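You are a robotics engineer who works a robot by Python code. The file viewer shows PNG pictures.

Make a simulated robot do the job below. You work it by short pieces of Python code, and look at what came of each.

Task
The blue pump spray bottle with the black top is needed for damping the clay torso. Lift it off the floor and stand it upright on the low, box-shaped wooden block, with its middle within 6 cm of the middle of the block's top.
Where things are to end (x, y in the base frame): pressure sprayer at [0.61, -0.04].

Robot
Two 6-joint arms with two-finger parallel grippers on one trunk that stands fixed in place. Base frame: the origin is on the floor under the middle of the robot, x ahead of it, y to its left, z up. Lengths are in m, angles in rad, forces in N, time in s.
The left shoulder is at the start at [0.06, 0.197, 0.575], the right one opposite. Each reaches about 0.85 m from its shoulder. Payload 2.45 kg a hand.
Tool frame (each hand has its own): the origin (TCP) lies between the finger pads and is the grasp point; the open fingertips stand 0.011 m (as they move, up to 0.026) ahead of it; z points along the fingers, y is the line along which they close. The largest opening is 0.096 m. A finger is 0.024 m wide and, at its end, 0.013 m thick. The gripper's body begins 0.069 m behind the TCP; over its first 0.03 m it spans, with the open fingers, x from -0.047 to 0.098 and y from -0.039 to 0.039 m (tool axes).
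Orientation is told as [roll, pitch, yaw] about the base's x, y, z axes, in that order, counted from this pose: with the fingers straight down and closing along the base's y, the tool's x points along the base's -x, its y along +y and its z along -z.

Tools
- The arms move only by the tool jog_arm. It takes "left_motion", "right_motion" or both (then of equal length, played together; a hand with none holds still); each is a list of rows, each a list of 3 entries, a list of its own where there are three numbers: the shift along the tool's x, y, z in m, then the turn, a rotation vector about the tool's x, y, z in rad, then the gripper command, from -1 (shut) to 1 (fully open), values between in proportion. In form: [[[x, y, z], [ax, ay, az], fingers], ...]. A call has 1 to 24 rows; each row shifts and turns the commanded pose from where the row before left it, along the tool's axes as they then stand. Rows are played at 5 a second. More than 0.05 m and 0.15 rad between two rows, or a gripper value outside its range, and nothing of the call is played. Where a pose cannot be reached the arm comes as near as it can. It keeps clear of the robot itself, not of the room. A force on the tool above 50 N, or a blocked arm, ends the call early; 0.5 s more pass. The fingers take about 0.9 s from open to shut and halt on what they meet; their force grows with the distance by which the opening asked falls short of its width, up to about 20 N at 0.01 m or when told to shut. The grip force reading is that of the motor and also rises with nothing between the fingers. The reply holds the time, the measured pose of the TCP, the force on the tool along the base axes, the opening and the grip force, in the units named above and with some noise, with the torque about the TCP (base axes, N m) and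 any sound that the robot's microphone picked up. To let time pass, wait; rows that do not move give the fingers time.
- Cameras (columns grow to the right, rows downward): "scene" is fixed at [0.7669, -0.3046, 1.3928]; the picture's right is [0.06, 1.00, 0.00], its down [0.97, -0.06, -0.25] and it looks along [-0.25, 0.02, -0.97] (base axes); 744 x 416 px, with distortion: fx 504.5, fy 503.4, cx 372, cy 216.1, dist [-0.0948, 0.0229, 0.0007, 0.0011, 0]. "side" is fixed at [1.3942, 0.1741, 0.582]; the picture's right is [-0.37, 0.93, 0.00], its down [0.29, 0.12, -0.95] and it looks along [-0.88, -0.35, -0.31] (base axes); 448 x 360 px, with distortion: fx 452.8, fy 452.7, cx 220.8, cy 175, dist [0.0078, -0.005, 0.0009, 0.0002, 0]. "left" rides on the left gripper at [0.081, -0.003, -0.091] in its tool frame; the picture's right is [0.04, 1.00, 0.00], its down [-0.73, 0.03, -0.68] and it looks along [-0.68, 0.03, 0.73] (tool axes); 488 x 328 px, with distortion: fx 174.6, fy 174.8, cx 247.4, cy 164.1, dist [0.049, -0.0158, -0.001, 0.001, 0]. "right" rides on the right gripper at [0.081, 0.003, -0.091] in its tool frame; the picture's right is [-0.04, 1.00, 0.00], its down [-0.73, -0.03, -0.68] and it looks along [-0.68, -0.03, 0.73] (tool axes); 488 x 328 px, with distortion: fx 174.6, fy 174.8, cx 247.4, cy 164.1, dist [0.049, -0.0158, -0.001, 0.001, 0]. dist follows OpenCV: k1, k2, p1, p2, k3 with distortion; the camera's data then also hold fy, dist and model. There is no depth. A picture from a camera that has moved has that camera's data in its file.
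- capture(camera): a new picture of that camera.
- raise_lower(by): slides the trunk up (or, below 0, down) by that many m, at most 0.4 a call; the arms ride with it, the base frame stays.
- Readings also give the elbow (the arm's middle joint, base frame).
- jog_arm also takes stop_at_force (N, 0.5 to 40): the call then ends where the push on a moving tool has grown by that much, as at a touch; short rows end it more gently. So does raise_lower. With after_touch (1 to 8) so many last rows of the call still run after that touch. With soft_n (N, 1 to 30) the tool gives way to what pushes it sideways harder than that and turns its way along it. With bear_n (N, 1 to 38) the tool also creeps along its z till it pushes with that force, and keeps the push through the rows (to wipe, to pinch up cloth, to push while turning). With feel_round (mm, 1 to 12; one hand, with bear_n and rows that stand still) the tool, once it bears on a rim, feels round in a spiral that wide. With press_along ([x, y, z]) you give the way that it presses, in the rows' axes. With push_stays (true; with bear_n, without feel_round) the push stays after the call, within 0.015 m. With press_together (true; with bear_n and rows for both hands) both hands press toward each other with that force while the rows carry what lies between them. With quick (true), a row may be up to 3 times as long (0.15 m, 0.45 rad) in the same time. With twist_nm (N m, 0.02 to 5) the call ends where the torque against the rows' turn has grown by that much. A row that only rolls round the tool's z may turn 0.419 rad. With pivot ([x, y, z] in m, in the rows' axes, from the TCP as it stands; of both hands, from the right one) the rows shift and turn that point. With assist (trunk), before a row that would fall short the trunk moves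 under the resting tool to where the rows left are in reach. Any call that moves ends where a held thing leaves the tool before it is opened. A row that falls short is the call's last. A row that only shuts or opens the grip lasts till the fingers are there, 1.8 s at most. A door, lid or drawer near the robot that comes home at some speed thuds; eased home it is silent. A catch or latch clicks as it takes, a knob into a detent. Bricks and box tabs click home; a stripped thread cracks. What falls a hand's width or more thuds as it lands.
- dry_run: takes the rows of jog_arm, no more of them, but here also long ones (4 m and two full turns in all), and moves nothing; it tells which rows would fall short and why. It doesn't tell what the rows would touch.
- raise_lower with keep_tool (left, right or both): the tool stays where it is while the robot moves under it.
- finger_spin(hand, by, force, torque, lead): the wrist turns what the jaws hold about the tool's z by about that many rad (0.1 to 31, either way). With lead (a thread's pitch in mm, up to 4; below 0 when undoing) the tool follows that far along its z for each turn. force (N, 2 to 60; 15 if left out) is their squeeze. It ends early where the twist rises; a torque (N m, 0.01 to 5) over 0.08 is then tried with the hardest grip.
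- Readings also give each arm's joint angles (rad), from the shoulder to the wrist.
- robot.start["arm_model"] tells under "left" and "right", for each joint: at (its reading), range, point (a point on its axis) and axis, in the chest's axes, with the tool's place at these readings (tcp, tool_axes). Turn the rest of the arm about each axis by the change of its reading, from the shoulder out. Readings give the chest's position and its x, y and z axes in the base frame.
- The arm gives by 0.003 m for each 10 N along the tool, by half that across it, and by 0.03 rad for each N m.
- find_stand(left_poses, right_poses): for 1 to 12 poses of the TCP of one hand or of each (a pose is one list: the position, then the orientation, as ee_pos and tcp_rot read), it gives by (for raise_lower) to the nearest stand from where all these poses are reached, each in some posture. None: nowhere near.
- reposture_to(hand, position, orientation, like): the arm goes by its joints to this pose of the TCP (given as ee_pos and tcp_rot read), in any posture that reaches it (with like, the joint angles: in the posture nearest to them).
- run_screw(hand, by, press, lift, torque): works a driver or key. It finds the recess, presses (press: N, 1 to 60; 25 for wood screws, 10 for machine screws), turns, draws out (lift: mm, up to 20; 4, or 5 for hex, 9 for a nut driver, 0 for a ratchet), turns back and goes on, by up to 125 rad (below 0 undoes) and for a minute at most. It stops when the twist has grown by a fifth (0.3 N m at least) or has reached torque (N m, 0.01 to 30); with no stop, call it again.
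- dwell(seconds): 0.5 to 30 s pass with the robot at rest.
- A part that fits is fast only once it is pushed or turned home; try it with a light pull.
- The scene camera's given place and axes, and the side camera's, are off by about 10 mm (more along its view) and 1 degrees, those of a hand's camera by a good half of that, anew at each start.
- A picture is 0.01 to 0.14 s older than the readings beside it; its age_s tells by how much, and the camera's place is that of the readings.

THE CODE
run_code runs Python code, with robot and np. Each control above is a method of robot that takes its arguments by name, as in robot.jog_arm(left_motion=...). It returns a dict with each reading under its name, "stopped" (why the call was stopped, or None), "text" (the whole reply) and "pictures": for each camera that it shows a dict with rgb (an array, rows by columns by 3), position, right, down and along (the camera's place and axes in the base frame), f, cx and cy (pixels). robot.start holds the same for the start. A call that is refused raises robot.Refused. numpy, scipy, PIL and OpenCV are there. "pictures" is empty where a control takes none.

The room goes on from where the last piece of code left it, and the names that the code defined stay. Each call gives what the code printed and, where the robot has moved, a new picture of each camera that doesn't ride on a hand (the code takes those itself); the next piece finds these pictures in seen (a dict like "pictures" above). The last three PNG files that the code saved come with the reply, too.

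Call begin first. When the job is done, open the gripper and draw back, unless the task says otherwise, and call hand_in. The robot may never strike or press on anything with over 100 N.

Request:
begin()

```text
The code runs in /workdir/runs/start0.
time_s: 0.0
left_ee_pos: [0.4384, -0.0046, 0.5125]
left_tcp_rot: [0.001, 0.0, -0.001]
left_wrist_force: [0.7, 0.1, -0.4]
left_ft_torque: [-0.01, -0.01, -0.02]
left_finger_gap: 0.0961
left_grip_force: 0.2
left_joint angles: [-0.576, 0.609, 0.0, 1.728, -0.342, 1.028, 0.785]
left_elbow: [0.2442, 0.1709, 0.8551]
right_ee_pos: [0.3705, -0.4337, 0.5354]
right_tcp_rot: [0.001, -0.001, 0.0]
right_wrist_force: [0.0, 0.4, -0.6]
right_ft_torque: [-0.05, 0.01, -0.01]
right_finger_gap: 0.0962
right_grip_force: 0.0
right_joint angles: [0.471, 0.108, 0.0, 1.852, -0.361, 1.047, -0.311]
right_elbow: [0.1234, -0.339, 0.8714]
trunk travel left (down, up): [-0.05, 0.54]
chest position: [0.0008, -0.0012, 0.5733]
chest axes: [[1.0, 0.0, -0.0005], [0.0, 1.0, 0.0], [0.0005, 0.0, 1.0]]
at 0 s; pictures: scene, side
```

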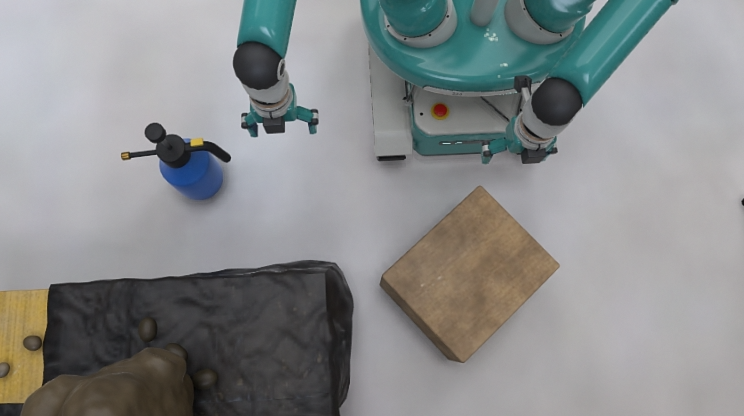

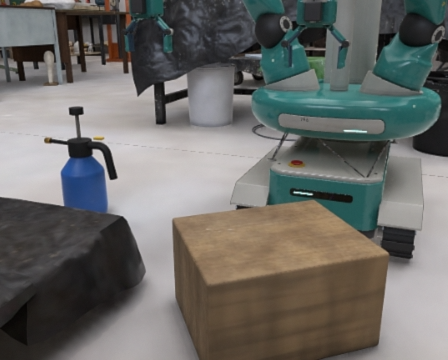

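```python
from PIL import Image
import cv2
print(robot.start.keys())
print(robot.start['arm_model'])
P=robot.start['pictures']
for k,v in P.items(): print(k,{a:b for a,b in v.items() if a!='rgb'})
def crop(rgb,box,s,name):
    im=Image.fromarray(rgb).crop(box); im=im.resize((int(im.width*s),int(im.height*s)),Image.BICUBIC); im.save(name)
crop(P['scene']['rgb'],(100,100,260,220),6,'a.png')
crop(P['side']['rgb'],(20,90,160,230),6,'b.png')
r=robot.capture(camera='right')
print(r.keys())
pr=r['pictures']['right']
print({a:b for a,b in pr.items() if a!='rgb'})
crop(pr['rgb'],(0,0,488,328),2,'c.png')
```

```text
dict_keys(['stopped', 'text', 'time_s', 'left_ee_pos', 'left_tcp_rot', 'left_wrist_force', 'left_ft_torque', 'left_finger_gap', 'left_grip_force', 'left_joint angles', 'left_elbow', 'right_ee_pos', 'right_tcp_rot', 'right_wrist_force', 'right_ft_torque', 'right_finger_gap', 'right_grip_force', 'right_joint angles', 'right_elbow', 'trunk travel left (down, up)', 'chest position', 'chest axes', 'pictures', 'arm_model'])
{'left': {'at': [-0.57526, 0.6086, 0.0, 1.72753, -0.34261, 1.02835, 0.78592], 'range': [[-2.25147, 2.25147], [-1.46608, 2.05949], [0.0, 0.0], [0.03491, 2.56563], [-2.86234, 2.86234], [-2.00713, 2.00713], [-3.00197, 3.00197]], 'point': [[0.0598, 0.143, -0.147], [0.0597, 0.1972, 0.0015], [0.1078, 0.1961, 0.0897], [0.2446, 0.1718, 0.2817], [0.3205, 0.1127, 0.2633], [0.4379, -0.0049, 0.1632], [0.4379, -0.0049, 0.0932]], 'axis': [[-0.0005, 0.3429, 0.9394], [0.5441, 0.7882, -0.2875], [0.0, 0.0, 0.0], [0.5441, 0.7882, -0.2875], [-0.6054, 0.6061, 0.5159], [0.7076, 0.7066, 0.0003], [-0.0005, 0.0001, 1.0]], 'slides': [False, False, False, False, False, False, False], 'tcp': [0.438, -0.0049, -0.0584], 'tool_axes': [[-1.0, 0.0001, -0.0005], [0.0001, 1.0, -0.0001], [0.0005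, -0.0001, -1.0]]}, 'right': {'at': [0.47124, 0.10786, 0.0, 1.85145, -0.36041, 1.0472, -0.31049], 'range': [[-2.25147, 2.25147], [-1.46608, 2.05949], [0.0, 0.0], [0.03491, 2.56563], [-2.86234, 2.86234], [-2.00713, 2.00713], [-3.00197, 3.00197]], 'point': [[0.0598, -0.143, -0.147], [0.0597, -0.1972, 0.0015], [0.0693, -0.236, 0.0936], [0.1231, -0.3404, 0.2996], [0.2103, -0.3816, 0.2827], [0.3703, -0.4329, 0.1859], [0.3704, -0.4329, 0.1159]], 'axis': [[0.0005, 0.3429, -0.9394], [0.4539, 0.837, 0.3057], [0.0, 0.0, 0.0], [0.4539, 0.837, 0.3057], [0.8249, -0.2649, -0.4994], [0.3058, 0.9521, 0.0001], [0.0006, -0.0001, -1.0]], 'slides': [False, False, False, False, False, False, False], 'tcp': [0.3705, -0.4329, -0.0357], 'tool_axes': [[-1.0, 0.0002, -0.0006], [0.0002, 1.0, -0.0001], [0.0006, -0.0001, -1.0]]}}
scene {'position': array([ 0.7669, -0.3046,  1.3928]), 'right': array([0.0619, 0.9981, 0.    ]), 'down': array([ 0.9675, -0.06  , -0.2456]), 'along': array([-0.2451,  0.0152, -0.9694]), 'f': 504.5, 'cx': 372.0, 'cy': 216.1, 'fy': 503.4, 'dist': array([-0.0948,  0.0229,  0.0007,  0.0011,  0.    ]), 'model': 'radial', 'age_s': 0.11}
right {'position': array([ 0.29  , -0.4301,  0.6272]), 'right': array([ 4.070e-02,  9.992e-01, -6.000e-04]), 'down': array([ 0.7344, -0.0295,  0.678 ]), 'along': array([ 0.6774, -0.028 , -0.735 ]), 'f': 174.6, 'cx': 247.4, 'cy': 164.1, 'fy': 174.8, 'dist': array([ 0.049 , -0.0158, -0.001 ,  0.001 ,  0.    ]), 'model': 'radial', 'age_s': 0.108}
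left {'position': array([ 0.3565, -0.0082,  0.6053]), 'right': array([-3.920e-02,  9.992e-01,  7.000e-04]), 'down': array([0.7344, 0.0283, 0.6781]), 'along': array([ 0.6775,  0.0271, -0.735 ]), 'f': 174.6, 'cx': 247.4, 'cy': 164.1, 'fy': 174.8, 'dist': array([ 0.049 , -0.0158, -0.001 ,  0.001 ,  0.    ]), 'model': 'radial', 'age_s': 0.13}
side {'position': array([1.3942, 0.1741, 0.582 ]), 'right': array([-0.3694,  0.9293,  0.    ]), 'down': array([ 0.2916,  0.1159, -0.9495]), 'along': array([-0.8823, -0.3507, -0.3138]), 'f': 452.8, 'cx': 220.8, 'cy': 175.0, 'fy': 452.7, 'dist': array([ 0.0078, -0.005 ,  0.0009,  0.0002,  0.    ]), 'model': 'radial', 'age_s': 0.111}
dict_keys(['stopped', 'text', 'taken', 'pictures'])
{'position': array([ 0.29  , -0.4301,  0.6272]), 'right': array([ 4.070e-02,  9.992e-01, -6.000e-04]), 'down': array([ 0.7344, -0.0295,  0.678 ]), 'along': array([ 0.6774, -0.028 , -0.735 ]), 'f': 174.6, 'cx': 247.4, 'cy': 164.1, 'fy': 174.8, 'dist': array([ 0.049 , -0.0158, -0.001 ,  0.001 ,  0.    ]), 'model': 'radial', 'age_s': 0.108}
at 0 s; pictures: a.png, b.png, c.png
```

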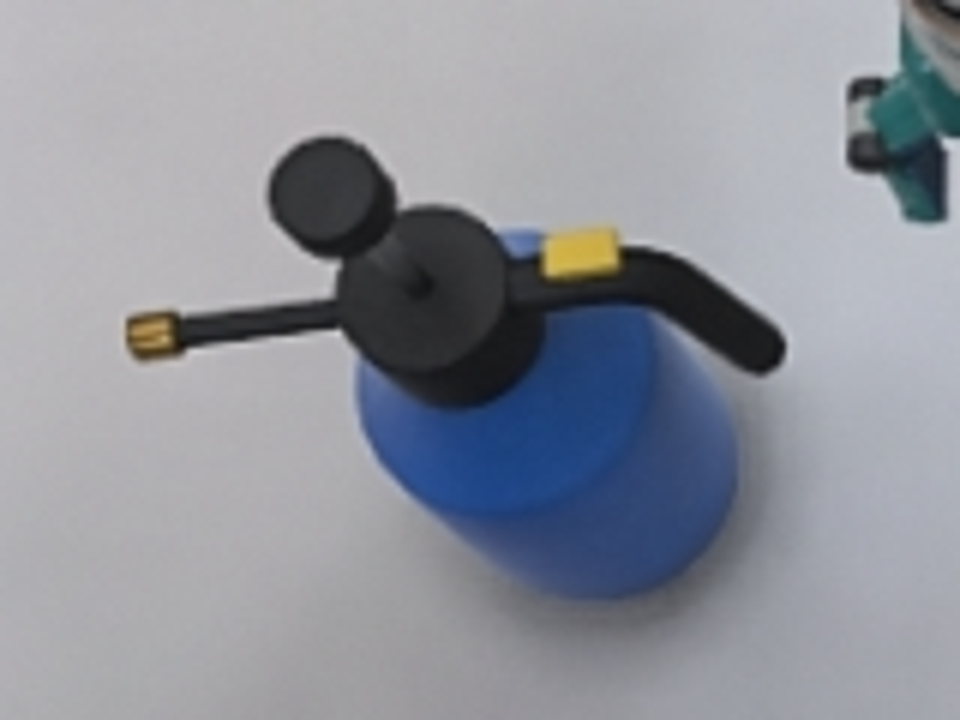

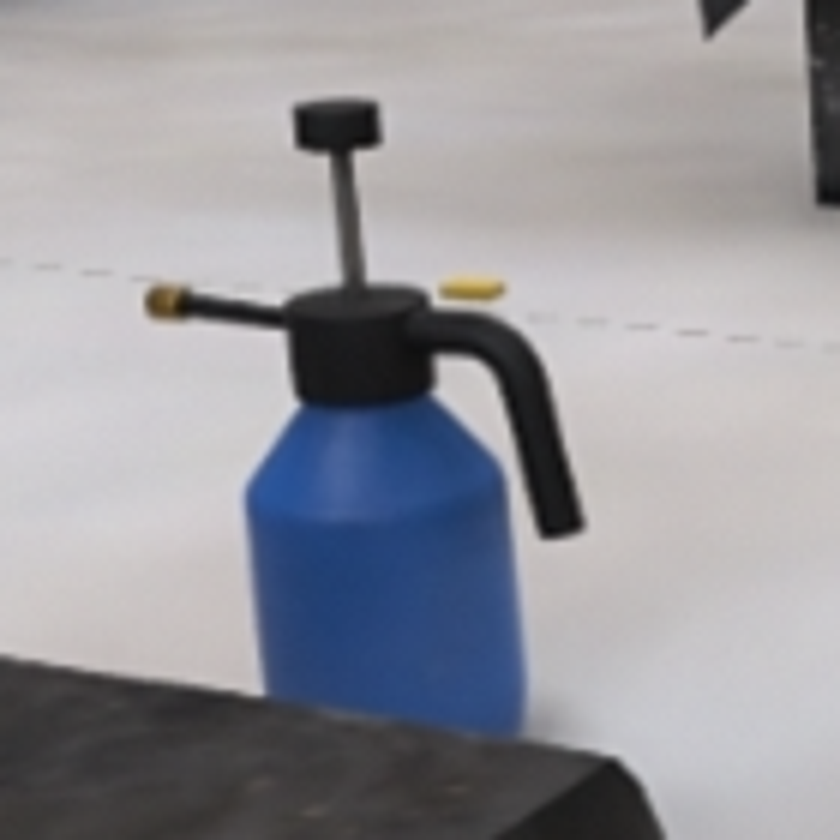

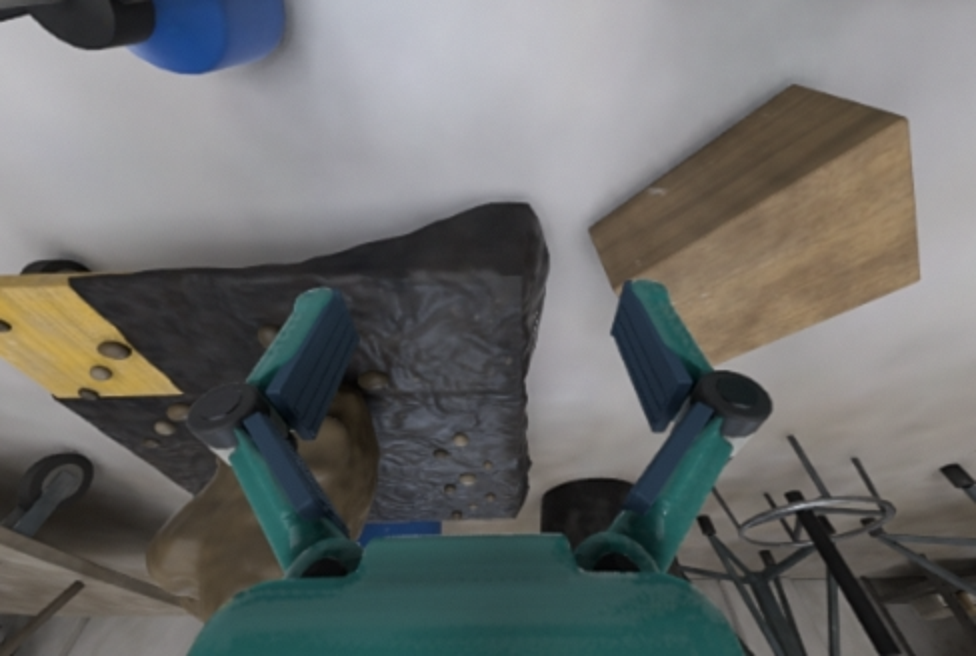

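```python
from scipy.spatial.transform import Rotation as Rot
def K(c): return np.array([[c['f'],0,c['cx']],[0,c['fy'],c['cy']],[0,0,1.]])
def ray(c,uv):
    p=cv2.undistortPoints(np.array([[uv]],float),K(c),np.array(c['dist']))[0,0]
    d=p[0]*c['right']+p[1]*c['down']+c['along']; return np.array(c['position']),d/np.linalg.norm(d)
def tri(obs):
    A=np.zeros((3,3));b=np.zeros(3);rs=[ray(c,uv) for c,uv in obs]
    for o,d in rs:
        M=np.eye(3)-np.outer(d,d);A+=M;b+=M@o
    p=np.linalg.solve(A,b)
    return p,[round(float(np.linalg.norm(np.cross(p-o,d))),4) for o,d in rs]
def onz(c,uv,z):
    o,d=ray(c,uv);return o+d*(z-o[2])/d[2]
def proj(c,p):
    p=np.atleast_2d(p)-c['position'];q=np.stack([p@c['right'],p@c['down'],p@c['along']],1)
    return cv2.projectPoints(q,np.zeros(3),np.zeros(3),K(c),np.array(c['dist']))[0][:,0]
np.set_printoptions(precision=4,suppress=True)
sc,sd=P['scene'],P['side']
f1=lambda u,v:(100+u/6-.5,100+v/6-.5); f2=lambda u,v:(20+u/6-.5,90+v/6-.5)
for n,a,b in [('knob',(325,190),(337,107)),('captop',(422,288),(355,298)),('nozzle',(152,335),(168,300)),('trig',(580,252),(472,286)),('hend',(760,350),(562,530))]:
    print(n,tri([(sc,f1(*a)),(sd,f2(*b))]))
for n,a,b in [('c1',(480,186),(313,200)),('c2',(560,265),(388,254)),('c3',(464,362),(208,285)),('c4',(382,277),(173,219))]:
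    print(n,tri([(sc,a),(sd,b)]))
print(onz(sc,f1(600,465),0))
crop(sc['rgb'],(360,170,580,380),4,'a.png')
crop(sd['rgb'],(150,180,410,360),4,'b.png')
```

```text
knob (array([ 0.2628, -0.77  ,  0.3405]), [0.0087, 0.0087])
captop (array([ 0.2621, -0.7714,  0.2386]), [0.0088, 0.0088])
nozzle (array([ 0.2699, -0.8913,  0.2288]), [0.0094, 0.0094])
trig (array([ 0.2559, -0.7007,  0.2498]), [0.0089, 0.0089])
hend (array([ 0.2513, -0.6613,  0.1187]), [0.01, 0.01])
c1 (array([ 0.3978, -0.0002,  0.1901]), [0.0105, 0.0105])
c2 (array([0.6111, 0.1741, 0.1894]), [0.0107, 0.0107])
c3 (array([ 0.8198, -0.0862,  0.1875]), [0.0094, 0.0094])
c4 (array([ 0.6079, -0.2611,  0.1863]), [0.0116, 0.0116])
[ 0.2645 -0.7822  0.    ]
at 0 s; pictures: a.png, b.png
```

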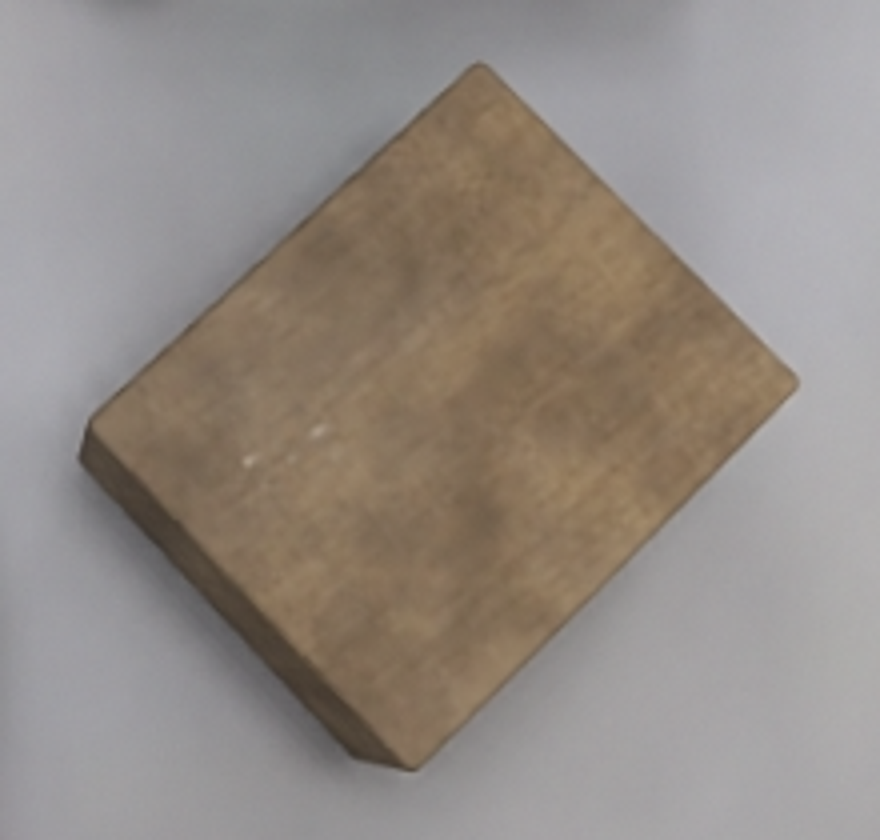

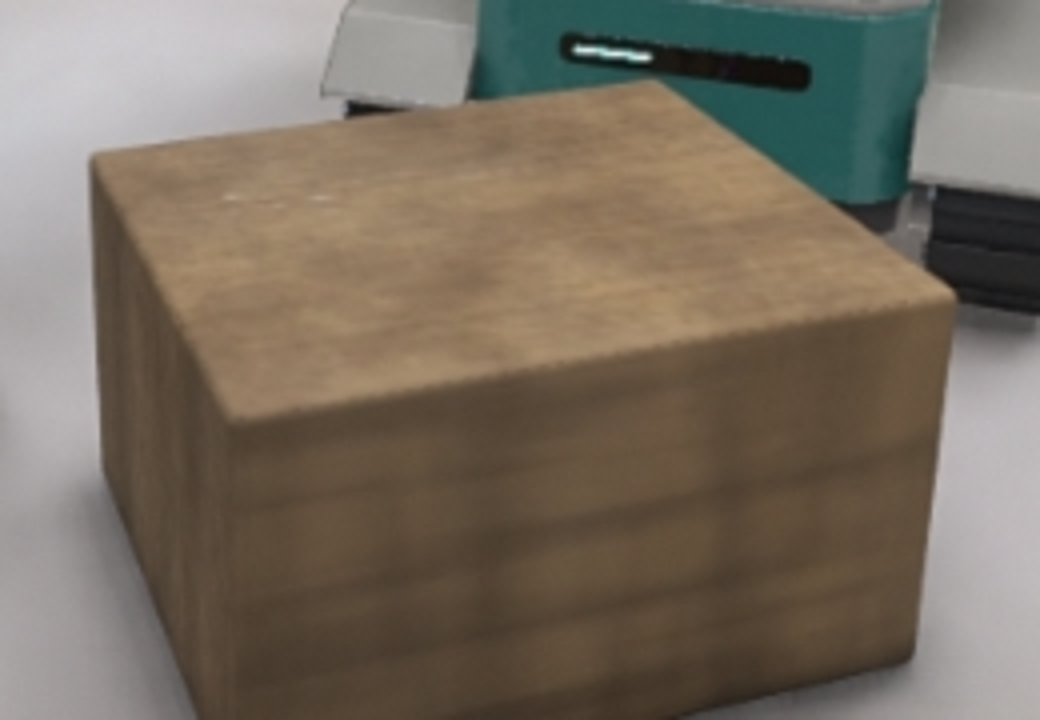

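```python
R0=np.diag([-1.,1,-1])
def RM(rpy): return Rot.from_euler('xyz',rpy).as_matrix()@R0
def RPY(R): return Rot.from_matrix(R@R0.T).as_euler('xyz')
S=dict(robot.start)
def upd(r):
    for k,v in r.items():
        if k not in('pictures',): S[k]=v
    return r
def pose(h='right'): return np.array(S[h+'_ee_pos'],float),RM(S[h+'_tcp_rot'])
def mkrows(p0,Ra,p1,Rb,g,ds=0.03,da=0.1,n=None,ease=False):
    rv=Rot.from_matrix(Ra.T@Rb).as_rotvec()
    if n is None: n=max(1,int(np.ceil(max(np.linalg.norm(p1-p0)/ds,np.linalg.norm(rv)/da)*(1.6 if ease else 1))))
    ts=np.linspace(0,1,n+1)
    if ease: ts=0.5-0.5*np.cos(np.pi*ts)
    rows=[]
    for a,b in zip(ts[:-1],ts[1:]):
        Rc=Ra@Rot.from_rotvec(rv*a).as_matrix()
        rows.append([(Rc.T@((p1-p0)*(b-a))).tolist(),(rv*(b-a)).tolist(),float(g)])
    return rows
def show(h='right'):
    print({k:S[k] for k in ['time_s','stopped',h+'_ee_pos',h+'_tcp_rot',h+'_wrist_force',h+'_ft_torque',h+'_finger_gap',h+'_grip_force',h+'_joint angles',h+'_elbow','chest position']})
def go(p,R,g,h='right',ds=0.03,da=0.1,ease=False,n=None,**kw):
    p0,Ra=pose(h);rows=mkrows(p0,Ra,np.array(p,float),R,g,ds,da,n=n,ease=ease)
    for i in range(0,len(rows),24):
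        r=upd(robot.jog_arm(**{h+'_motion':rows[i:i+24]},**kw))
        if r['stopped']: print('STOP',r['text']);break
    show(h);return r
def dry(p,R,g=1,h='right',frm=None):
    p0,Ra=frm or pose(h);rows=mkrows(p0,Ra,np.array(p,float),R,g,n=10)
    print(robot.dry_run(**{h+'_motion':rows})['text'])
def HR(head,tilt,flip=False):
    R=RM([0,-np.radians(tilt),np.radians(head)])
    return R@np.diag([-1.,-1,1]) if flip else R
print(HR(0,45))
dry([0.27,-0.56,0.42],HR(-80,0))
dry([0.262,-0.772,0.33],HR(-70,0))
dry([0.262,-0.772,0.33],HR(-70,20))
for hd in(-10,-20,-30,-40):
  for tl in (60,75,90):
    print(hd,tl,robot.find_stand(right_poses=[[0.262,-0.772,0.2]+RPY(HR(hd,tl,True)).tolist()])['text'])
```

```text
[[-0.7071  0.      0.7071]
 [ 0.      1.      0.    ]
 [-0.7071  0.     -0.7071]]
every row is in reach
every row is in reach
every row is in reach
-10 60 by: None
-10 75 by: None
solution.py:74: UserWarning: Gimbal lock detected. Setting third angle to zero since it is not possible to uniquely determine all angles.
-10 90 by: None
-20 60 by: 0.0
-20 75 by: None
-20 90 by: None
-30 60 by: 0.0
-30 75 by: 0.0
-30 90 by: None
-40 60 by: 0.0
-40 75 by: 0.0
-40 90 by: 0.0
at 0 s; pictures: scene, side
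```

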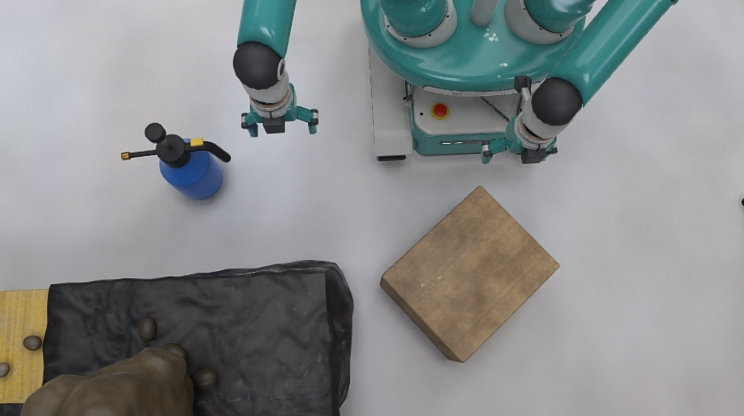

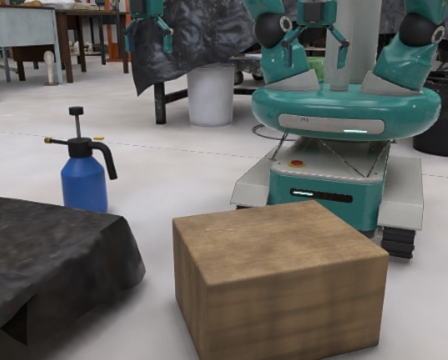

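```python
V=[]
def cap(name,s=2.5,cam='right'):
    c=robot.capture(camera=cam)['pictures'][cam];V.append(c);crop(c['rgb'],(0,0,488,328),s,name);print('view',len(V)-1,c['position']);return c
go([0.29,-0.60,0.42],HR(-85,0),1,ease=True)
robot.dwell(seconds=0.5)
cap('a.png')
```

```text
{'time_s': 5.8, 'stopped': None, 'right_ee_pos': [0.2892, -0.5985, 0.4245], 'right_tcp_rot': [-0.003, 0.0, -1.486], 'right_wrist_force': [-0.2, 0.5, 0.1], 'right_ft_torque': [0.0, -0.02, -0.01], 'right_finger_gap': 0.0962, 'right_grip_force': 0.1, 'right_joint angles': [0.993, 0.358, 0.0, 1.679, -0.264, 0.826, 0.644], 'right_elbow': [0.1423, -0.4218, 0.8141], 'chest position': [0.0007, -0.0012, 0.5733]}
view 0 [ 0.2854 -0.5169  0.5141]
at 6 s; pictures: scene, side, a.png
```

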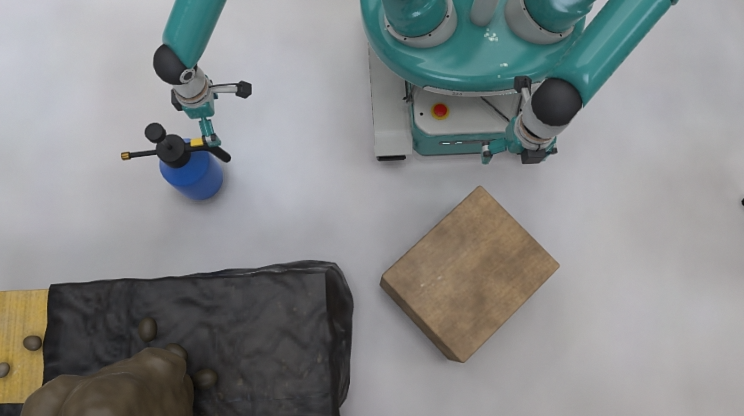

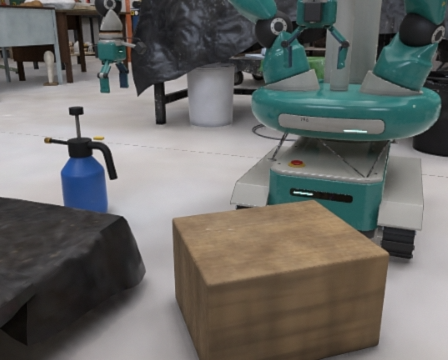

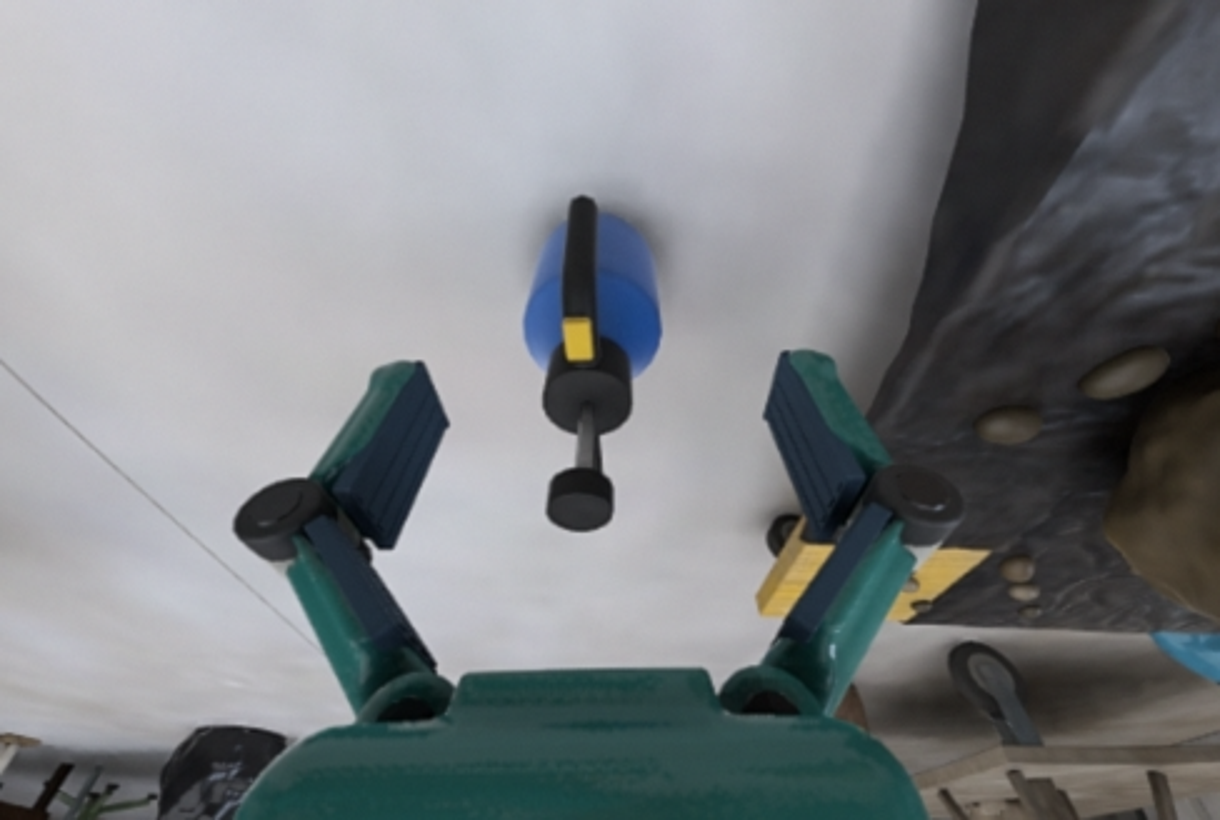

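```python
crop(seen['scene']['rgb'],(140,30,270,170),6,'c.png')
go([0.17,-0.66,0.38],HR(-45,0),1,ease=True);robot.dwell(seconds=0.5);cap('a.png')
go([0.13,-0.73,0.34],HR(-10,10),1,ease=True);robot.dwell(seconds=0.5);cap('b.png')
```

```text
{'time_s': 9.1, 'stopped': None, 'right_ee_pos': [0.1711, -0.6603, 0.3765], 'right_tcp_rot': [0.004, -0.001, -0.78], 'right_wrist_force': [-0.1, -0.3, 1.0], 'right_ft_torque': [-0.05, -0.03, 0.0], 'right_finger_gap': 0.0962, 'right_grip_force': 0.1, 'right_joint angles': [1.318, 0.438, 0.0, 1.632, -0.124, 0.737, -0.461], 'right_elbow': [0.1036, -0.4547, 0.787], 'chest position': [0.0007, -0.0013, 0.5733]}
view 1 [ 0.1172 -0.6011  0.4683]
{'time_s': 12.1, 'stopped': None, 'right_ee_pos': [0.1286, -0.7293, 0.3407], 'right_tcp_rot': [0.001, -0.177, -0.176], 'right_wrist_force': [-0.3, 0.1, 0.4], 'right_ft_torque': [0.0, -0.01, -0.01], 'right_finger_gap': 0.0962, 'right_grip_force': 0.1, 'right_joint angles': [1.511, 0.627, 0.0, 1.363, 0.216, 0.773, -1.492], 'right_elbow': [0.0729, -0.4946, 0.7342], 'chest position': [0.0007, -0.0012, 0.5733]}
view 2 [ 0.0357 -0.7096  0.4147]
at 13 s; pictures: scene, side, c.png, a.png, b.png
```

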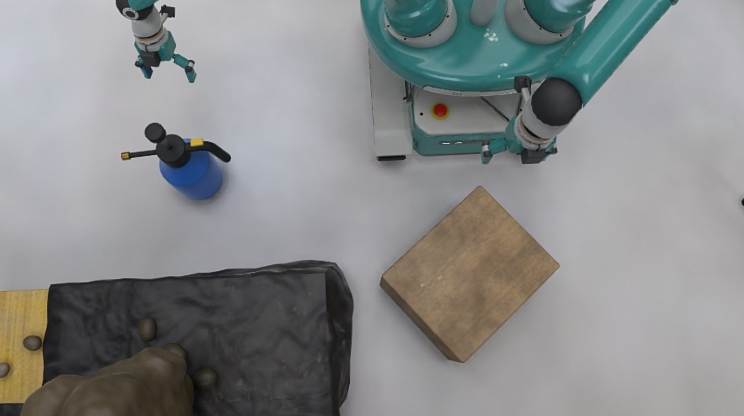

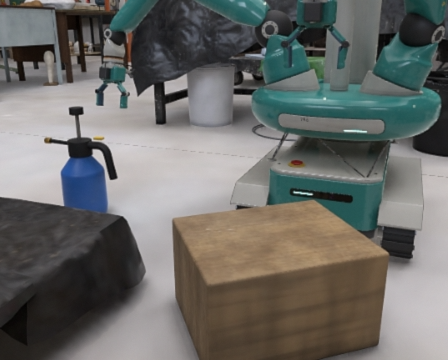

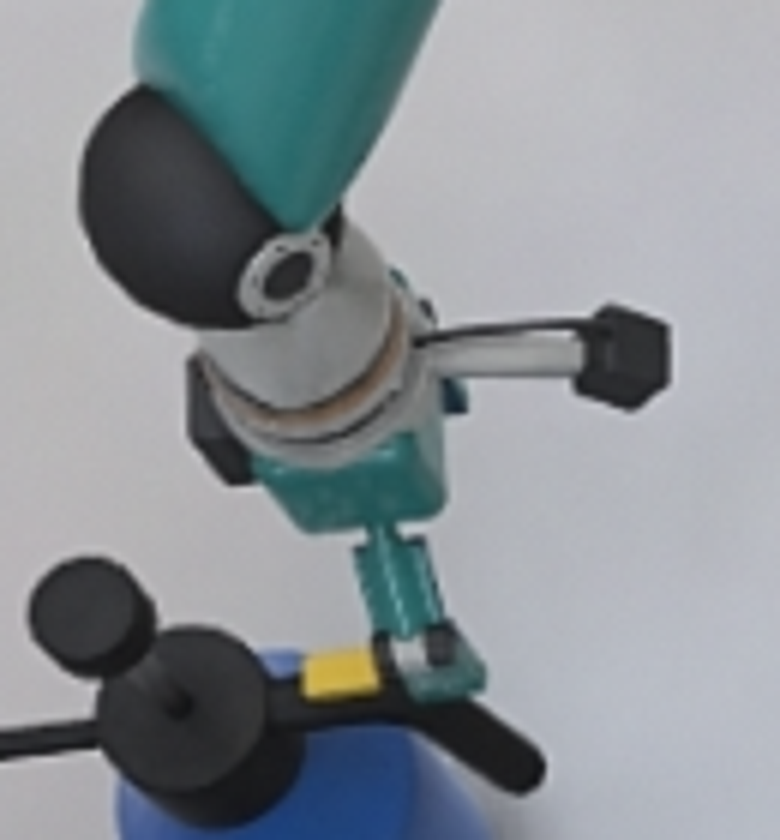

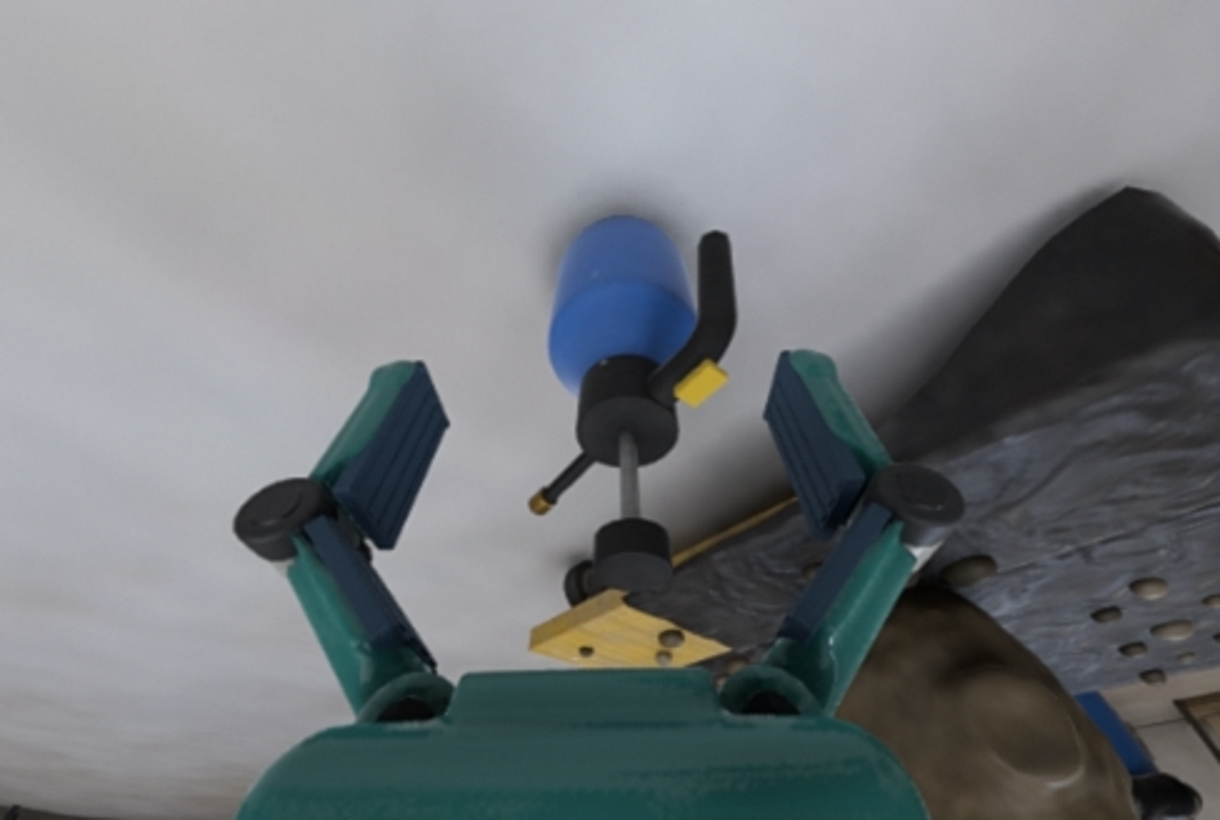

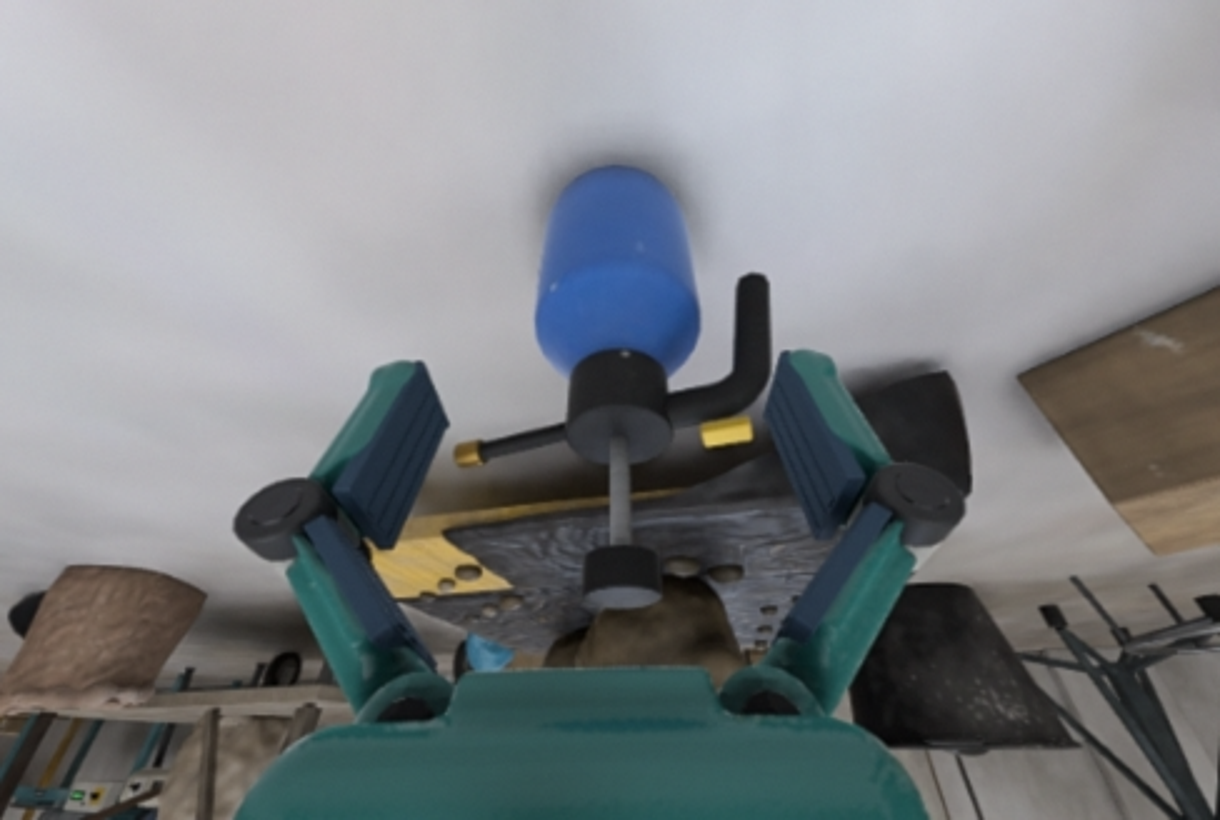

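```python
g=lambda u,v:(u/2.5-.3,v/2.5-.3)
for n,l in [('rodbase',[(587,404),(627,432),(619,430)]),('knobtop',[(580,511),(632,574),(623,596)]),('trig',[(579,341),(703,385),(727,435)]),('noz',[None,(540,504),(468,454)]),('hend',[(583,205),(715,240),(752,281)])]:
    print(n,tri([(V[i],g(*x)) for i,x in enumerate(l) if x]))
def circ(c,r,z): 
    t=np.linspace(0,2*np.pi,60);return np.stack([c[0]+r*np.cos(t),c[1]+r*np.sin(t),0*t+z],1)
def overlay(c,curves,box,s,name):
    im=np.array(Image.fromarray(c['rgb']).crop(box).resize((int((box[2]-box[0])*s),int((box[3]-box[1])*s)),Image.BICUBIC))
    for cu in curves:
        uv=(proj(c,cu)+.5-np.array(box[:2]))*s
        cv2.polylines(im,[uv.astype(np.int32)],False,(255,0,0),1)
    Image.fromarray(im).save(name)
for i,nm in enumerate(['a.png','b.png','c.png']): overlay(V[i],[],(170,60,330,250),5,nm)
```

```text
rodbase (array([ 0.2707, -0.7591,  0.2487]), [0.0024, 0.0024, 0.0014])
knobtop (array([ 0.2718, -0.7582,  0.3533]), [0.0026, 0.0028, 0.0012])
trig (array([ 0.2669, -0.6892,  0.2637]), [0.0036, 0.0016, 0.0032])
noz (array([ 0.2815, -0.877 ,  0.2448]), [0.0007, 0.0007])
hend (array([ 0.2627, -0.6483,  0.1272]), [0.0059, 0.0012, 0.0051])
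at 13 s; pictures: a.png, b.png, c.png
```

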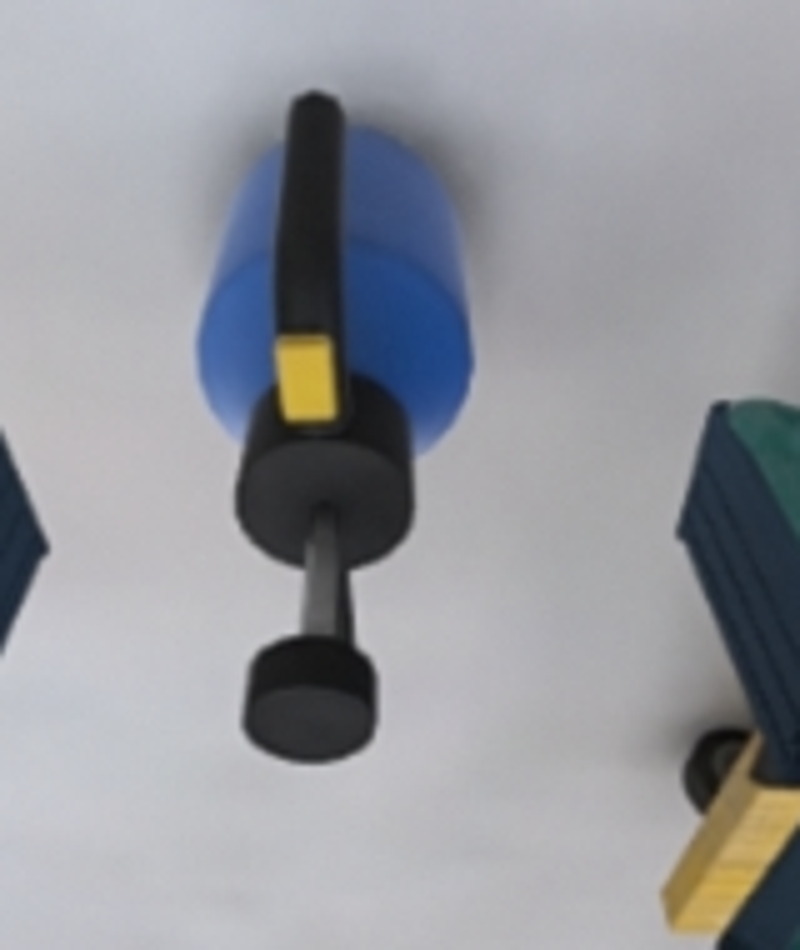

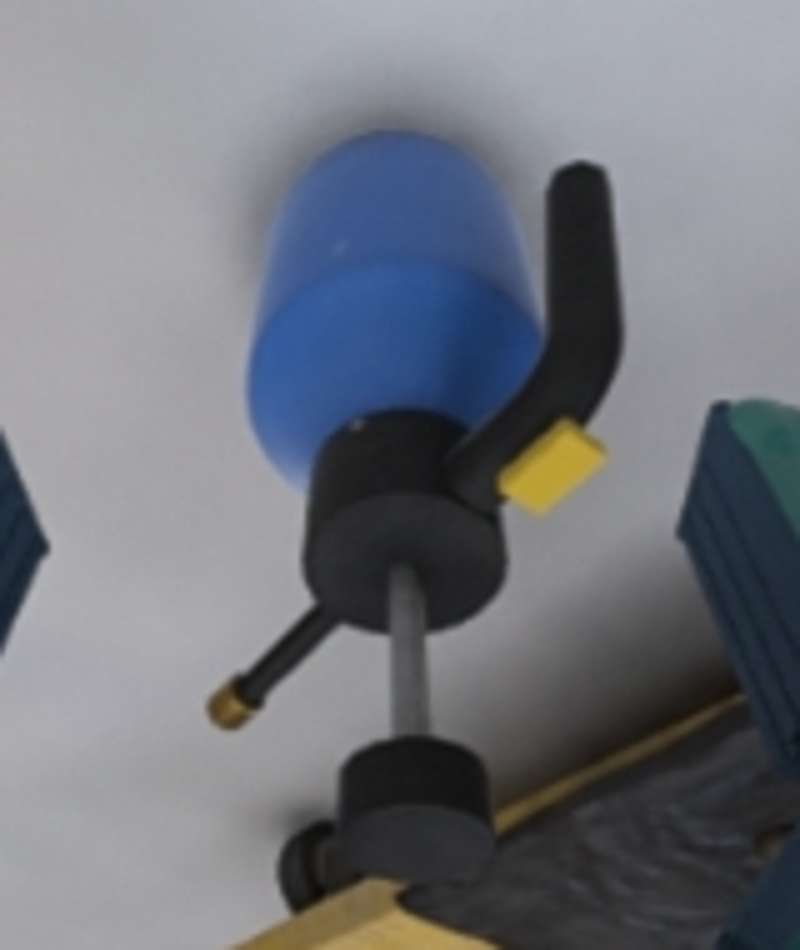

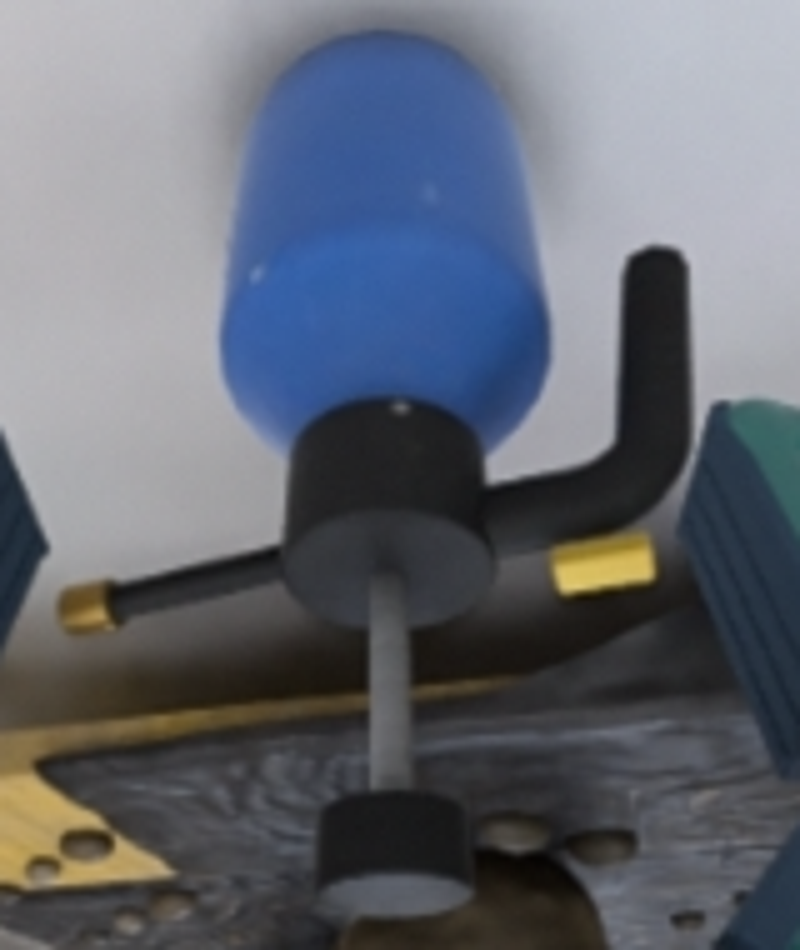

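```python
from scipy.optimize import least_squares
O={0:{'ct':[(236,497),(415,505),(325,438),(290,565)],'cb':[(360,378)],'kt':[(243,715),(378,718),(310,763),(311,686)],'kb':[(312,635)],'sh':[(197,350),(474,360),(370,243)],'bb':[(360,127)]},
1:{'ct':[(304,560),(508,563),(405,493),(380,631)],'cb':[(397,408)],'kt':[(338,845),(496,843),(416,803),(430,885)],'kb':[(413,736)],'sh':[(247,385),(400,258)],'bb':[(393,129)]},
2:{'ct':[(281,565),(495,568),(388,510),(425,625)],'cb':[(387,397)],'kt':[(317,893),(474,890),(395,873),(396,918)],'kb':[(393,791)],'sh':[(220,340),(551,340),(385,226)],'bb':[(383,30)]}}
h=lambda u,v:np.array([170+u/5-.5,60+v/5-.5])
def corr(c,e):
    A=np.stack([c['right'],c['down'],c['along']],1);B=A@Rot.from_rotvec(e[3:]).as_matrix()
    d=dict(c);d['position']=c['position']+A@e[:3];d['right'],d['down'],d['along']=B.T;return d
def circN(c,r,z,n=720):
    t=np.linspace(0,2*np.pi,n);return np.stack([c[0]+r*np.cos(t),c[1]+r*np.sin(t),0*t+z],1)
def sd_(uv,p):
    return cv2.pointPolygonTest(uv.astype(np.float32).reshape(-1,1,2),(float(p[0]),float(p[1])),True)
def circles(x):
    cx,cy,zct,zcb,rc,zkt,zkb,rk,zs,rb=x[:10]
    return {'ct':(rc,zct),'cb':(rc,zcb),'kt':(rk,zkt),'kb':(rk,zkb),'sh':(rb,zs),'bb':(rb-0.001,0.004)}
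# finger pad tip corners in the hand picture (tool frame)
p_,R_=np.array(robot.start['right_ee_pos']),RM(robot.start['right_tcp_rot'])
tipsT=np.array([[0.012,-0.048,0.011],[-0.012,-0.048,0.011],[0.012,0.048,0.011],[-0.012,0.048,0.011]])
print(proj(pr,p_+tipsT@R_.T), [g(421,361),g(450,423),g(784,351),g(764,415)])
def res(x):
    out=[];C=circles(x)
    for i,o in O.items():
        c=corr(V[i],x[10:])
        for k,pts in o.items():
            uv=proj(c,circN(x[:2],*C[k]))
            out+=[sd_(uv,h(*p))/0.4 for p in pts]
    return np.r_[out,x[10:13]/0.005,x[13:]/0.01]
x0=np.r_[0.271,-0.759,0.248,0.195,0.035,0.353,0.33,0.022,0.15,0.067,np.zeros(6)]
def jac(x):
    return np.stack([(res(x+e*2e-4)-res(x-e*2e-4))/4e-4 for e in np.eye(16)],1)
f=least_squares(res,x0,jac=jac);X=f.x
print(X,np.sqrt(np.mean(f.fun**2)));print(np.sqrt(np.diag(np.linalg.inv(f.jac.T@f.jac))))
E=X[10:]
print(proj(corr(pr,E),p_+tipsT@R_.T))
for n,l in [('trig',[(579,341),(703,385),(727,435)]),('noz',[None,(540,504),(468,454)]),('hend',[(583,205),(715,240),(752,281)])]:
    print(n,tri([(corr(V[i],E),g(*x)) for i,x in enumerate(l) if x]))
overlay(corr(V[2],E),[circ(X[:2],*v) for v in circles(X).values()],(170,60,330,250),5,'a.png')
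```

```text
[[178.0316 138.5267]
 [187.4885 163.7517]
 [316.3995 133.8477]
 [309.287  160.1878]] [(168.1, 144.1), (179.7, 168.89999999999998), (313.3, 140.1), (305.3, 165.7)]
[ 0.278  -0.7553  0.244   0.1973  0.0359  0.346   0.326   0.0215  0.1441
  0.0665  0.0018 -0.0062  0.0067 -0.0057  0.0162 -0.0003] 1.0443501208752535
[0.0004 0.0004 0.0023 0.0022 0.0004 0.0027 0.0026 0.0003 0.0021 0.0006
 0.0021 0.0028 0.0032 0.0045 0.0061 0.0057]
[[167.7815 145.2845]
 [178.7565 171.0083]
 [314.3348 140.9161]
 [306.779  167.4203]]
trig (array([ 0.2723, -0.6857,  0.2567]), [0.0006, 0.0011, 0.0007])
noz (array([ 0.2882, -0.8721,  0.2363]), [0.0016, 0.0016])
hend (array([ 0.2684, -0.6448,  0.1212]), [0.001, 0.0011, 0.0012])
at 13 s; pictures: a.png
```

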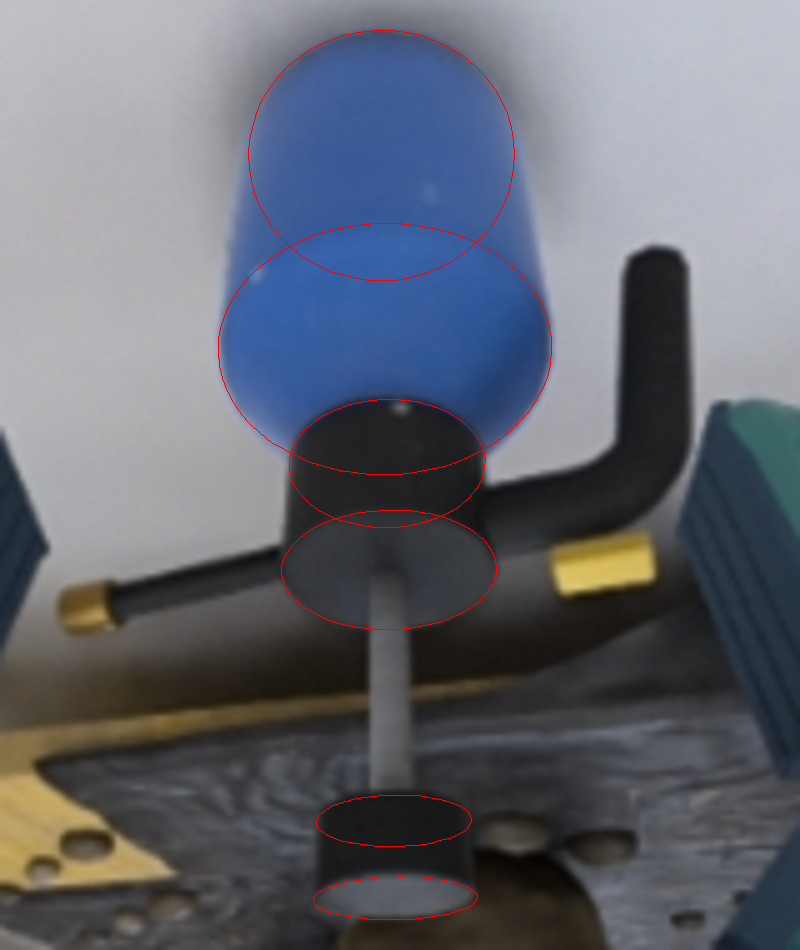

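```python
cl=cap('a.png',2,'left')
dry([0.36,0.40,0.535],HR(0,0),h='left')
```

```text
view 3 [ 0.3575 -0.0076  0.6039]
every row is in reach
at 13 s; pictures: scene, side, a.png
```

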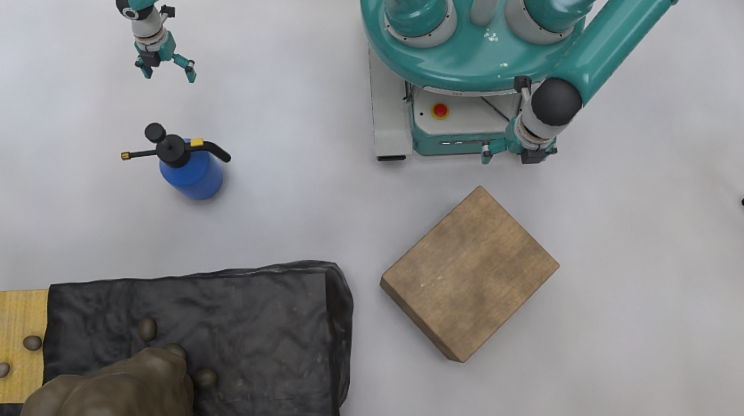

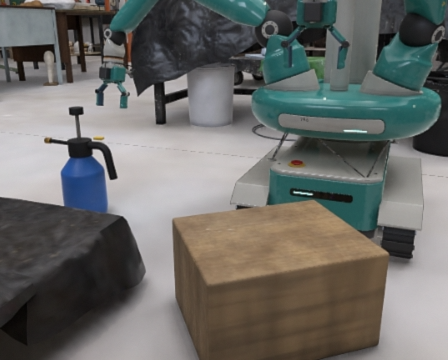

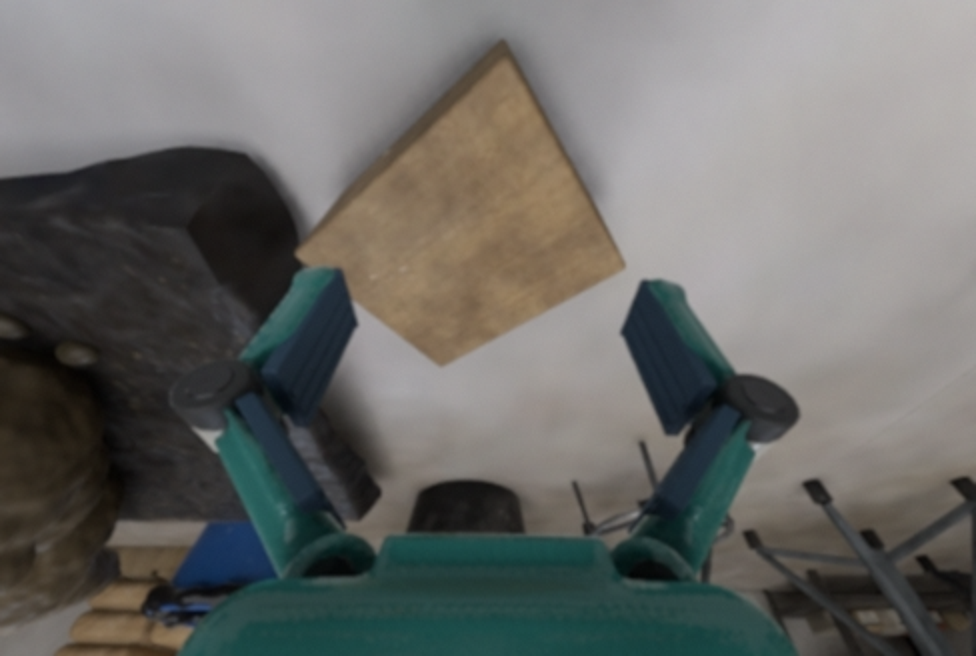

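```python
dry([0.38,0.36,0.535],HR(-45,0),h='left')
go([0.38,0.36,0.535],HR(-45,0),1,h='left',ease=True)
AX=X[:2].copy()
RG=HR(-70,0)
go([0.20,-0.69,0.42],HR(-45,0),1,ease=True)
dry([AX[0],AX[1],0.40],RG)
```

```text
every row is in reach
{'time_s': 17.5, 'stopped': None, 'left_ee_pos': [0.3804, 0.3603, 0.5363], 'left_tcp_rot': [-0.001, -0.005, -0.781], 'left_wrist_force': [0.2, 0.0, -0.1], 'left_ft_torque': [0.05, -0.01, 0.02], 'left_finger_gap': 0.0961, 'left_grip_force': 0.1, 'left_joint angles': [0.274, 0.084, 0.0, 1.972, -0.391, 1.021, -0.862], 'left_elbow': [0.1199, 0.3279, 0.8803], 'chest position': [0.0006, -0.0012, 0.5733]}
{'time_s': 20.0, 'stopped': None, 'right_ee_pos': [0.2016, -0.6901, 0.4197], 'right_tcp_rot': [-0.007, -0.002, -0.786], 'right_wrist_force': [0.8, -0.4, -0.1], 'right_ft_torque': [-0.02, 0.01, 0.01], 'right_finger_gap': 0.0962, 'right_grip_force': 0.0, 'right_joint angles': [1.258, 0.452, 0.0, 1.426, -0.14, 0.929, -0.407], 'right_elbow': [0.1106, -0.4533, 0.7863], 'chest position': [0.0007, -0.0011, 0.5733]}
every row is in reach
at 20 s; pictures: scene, side
```

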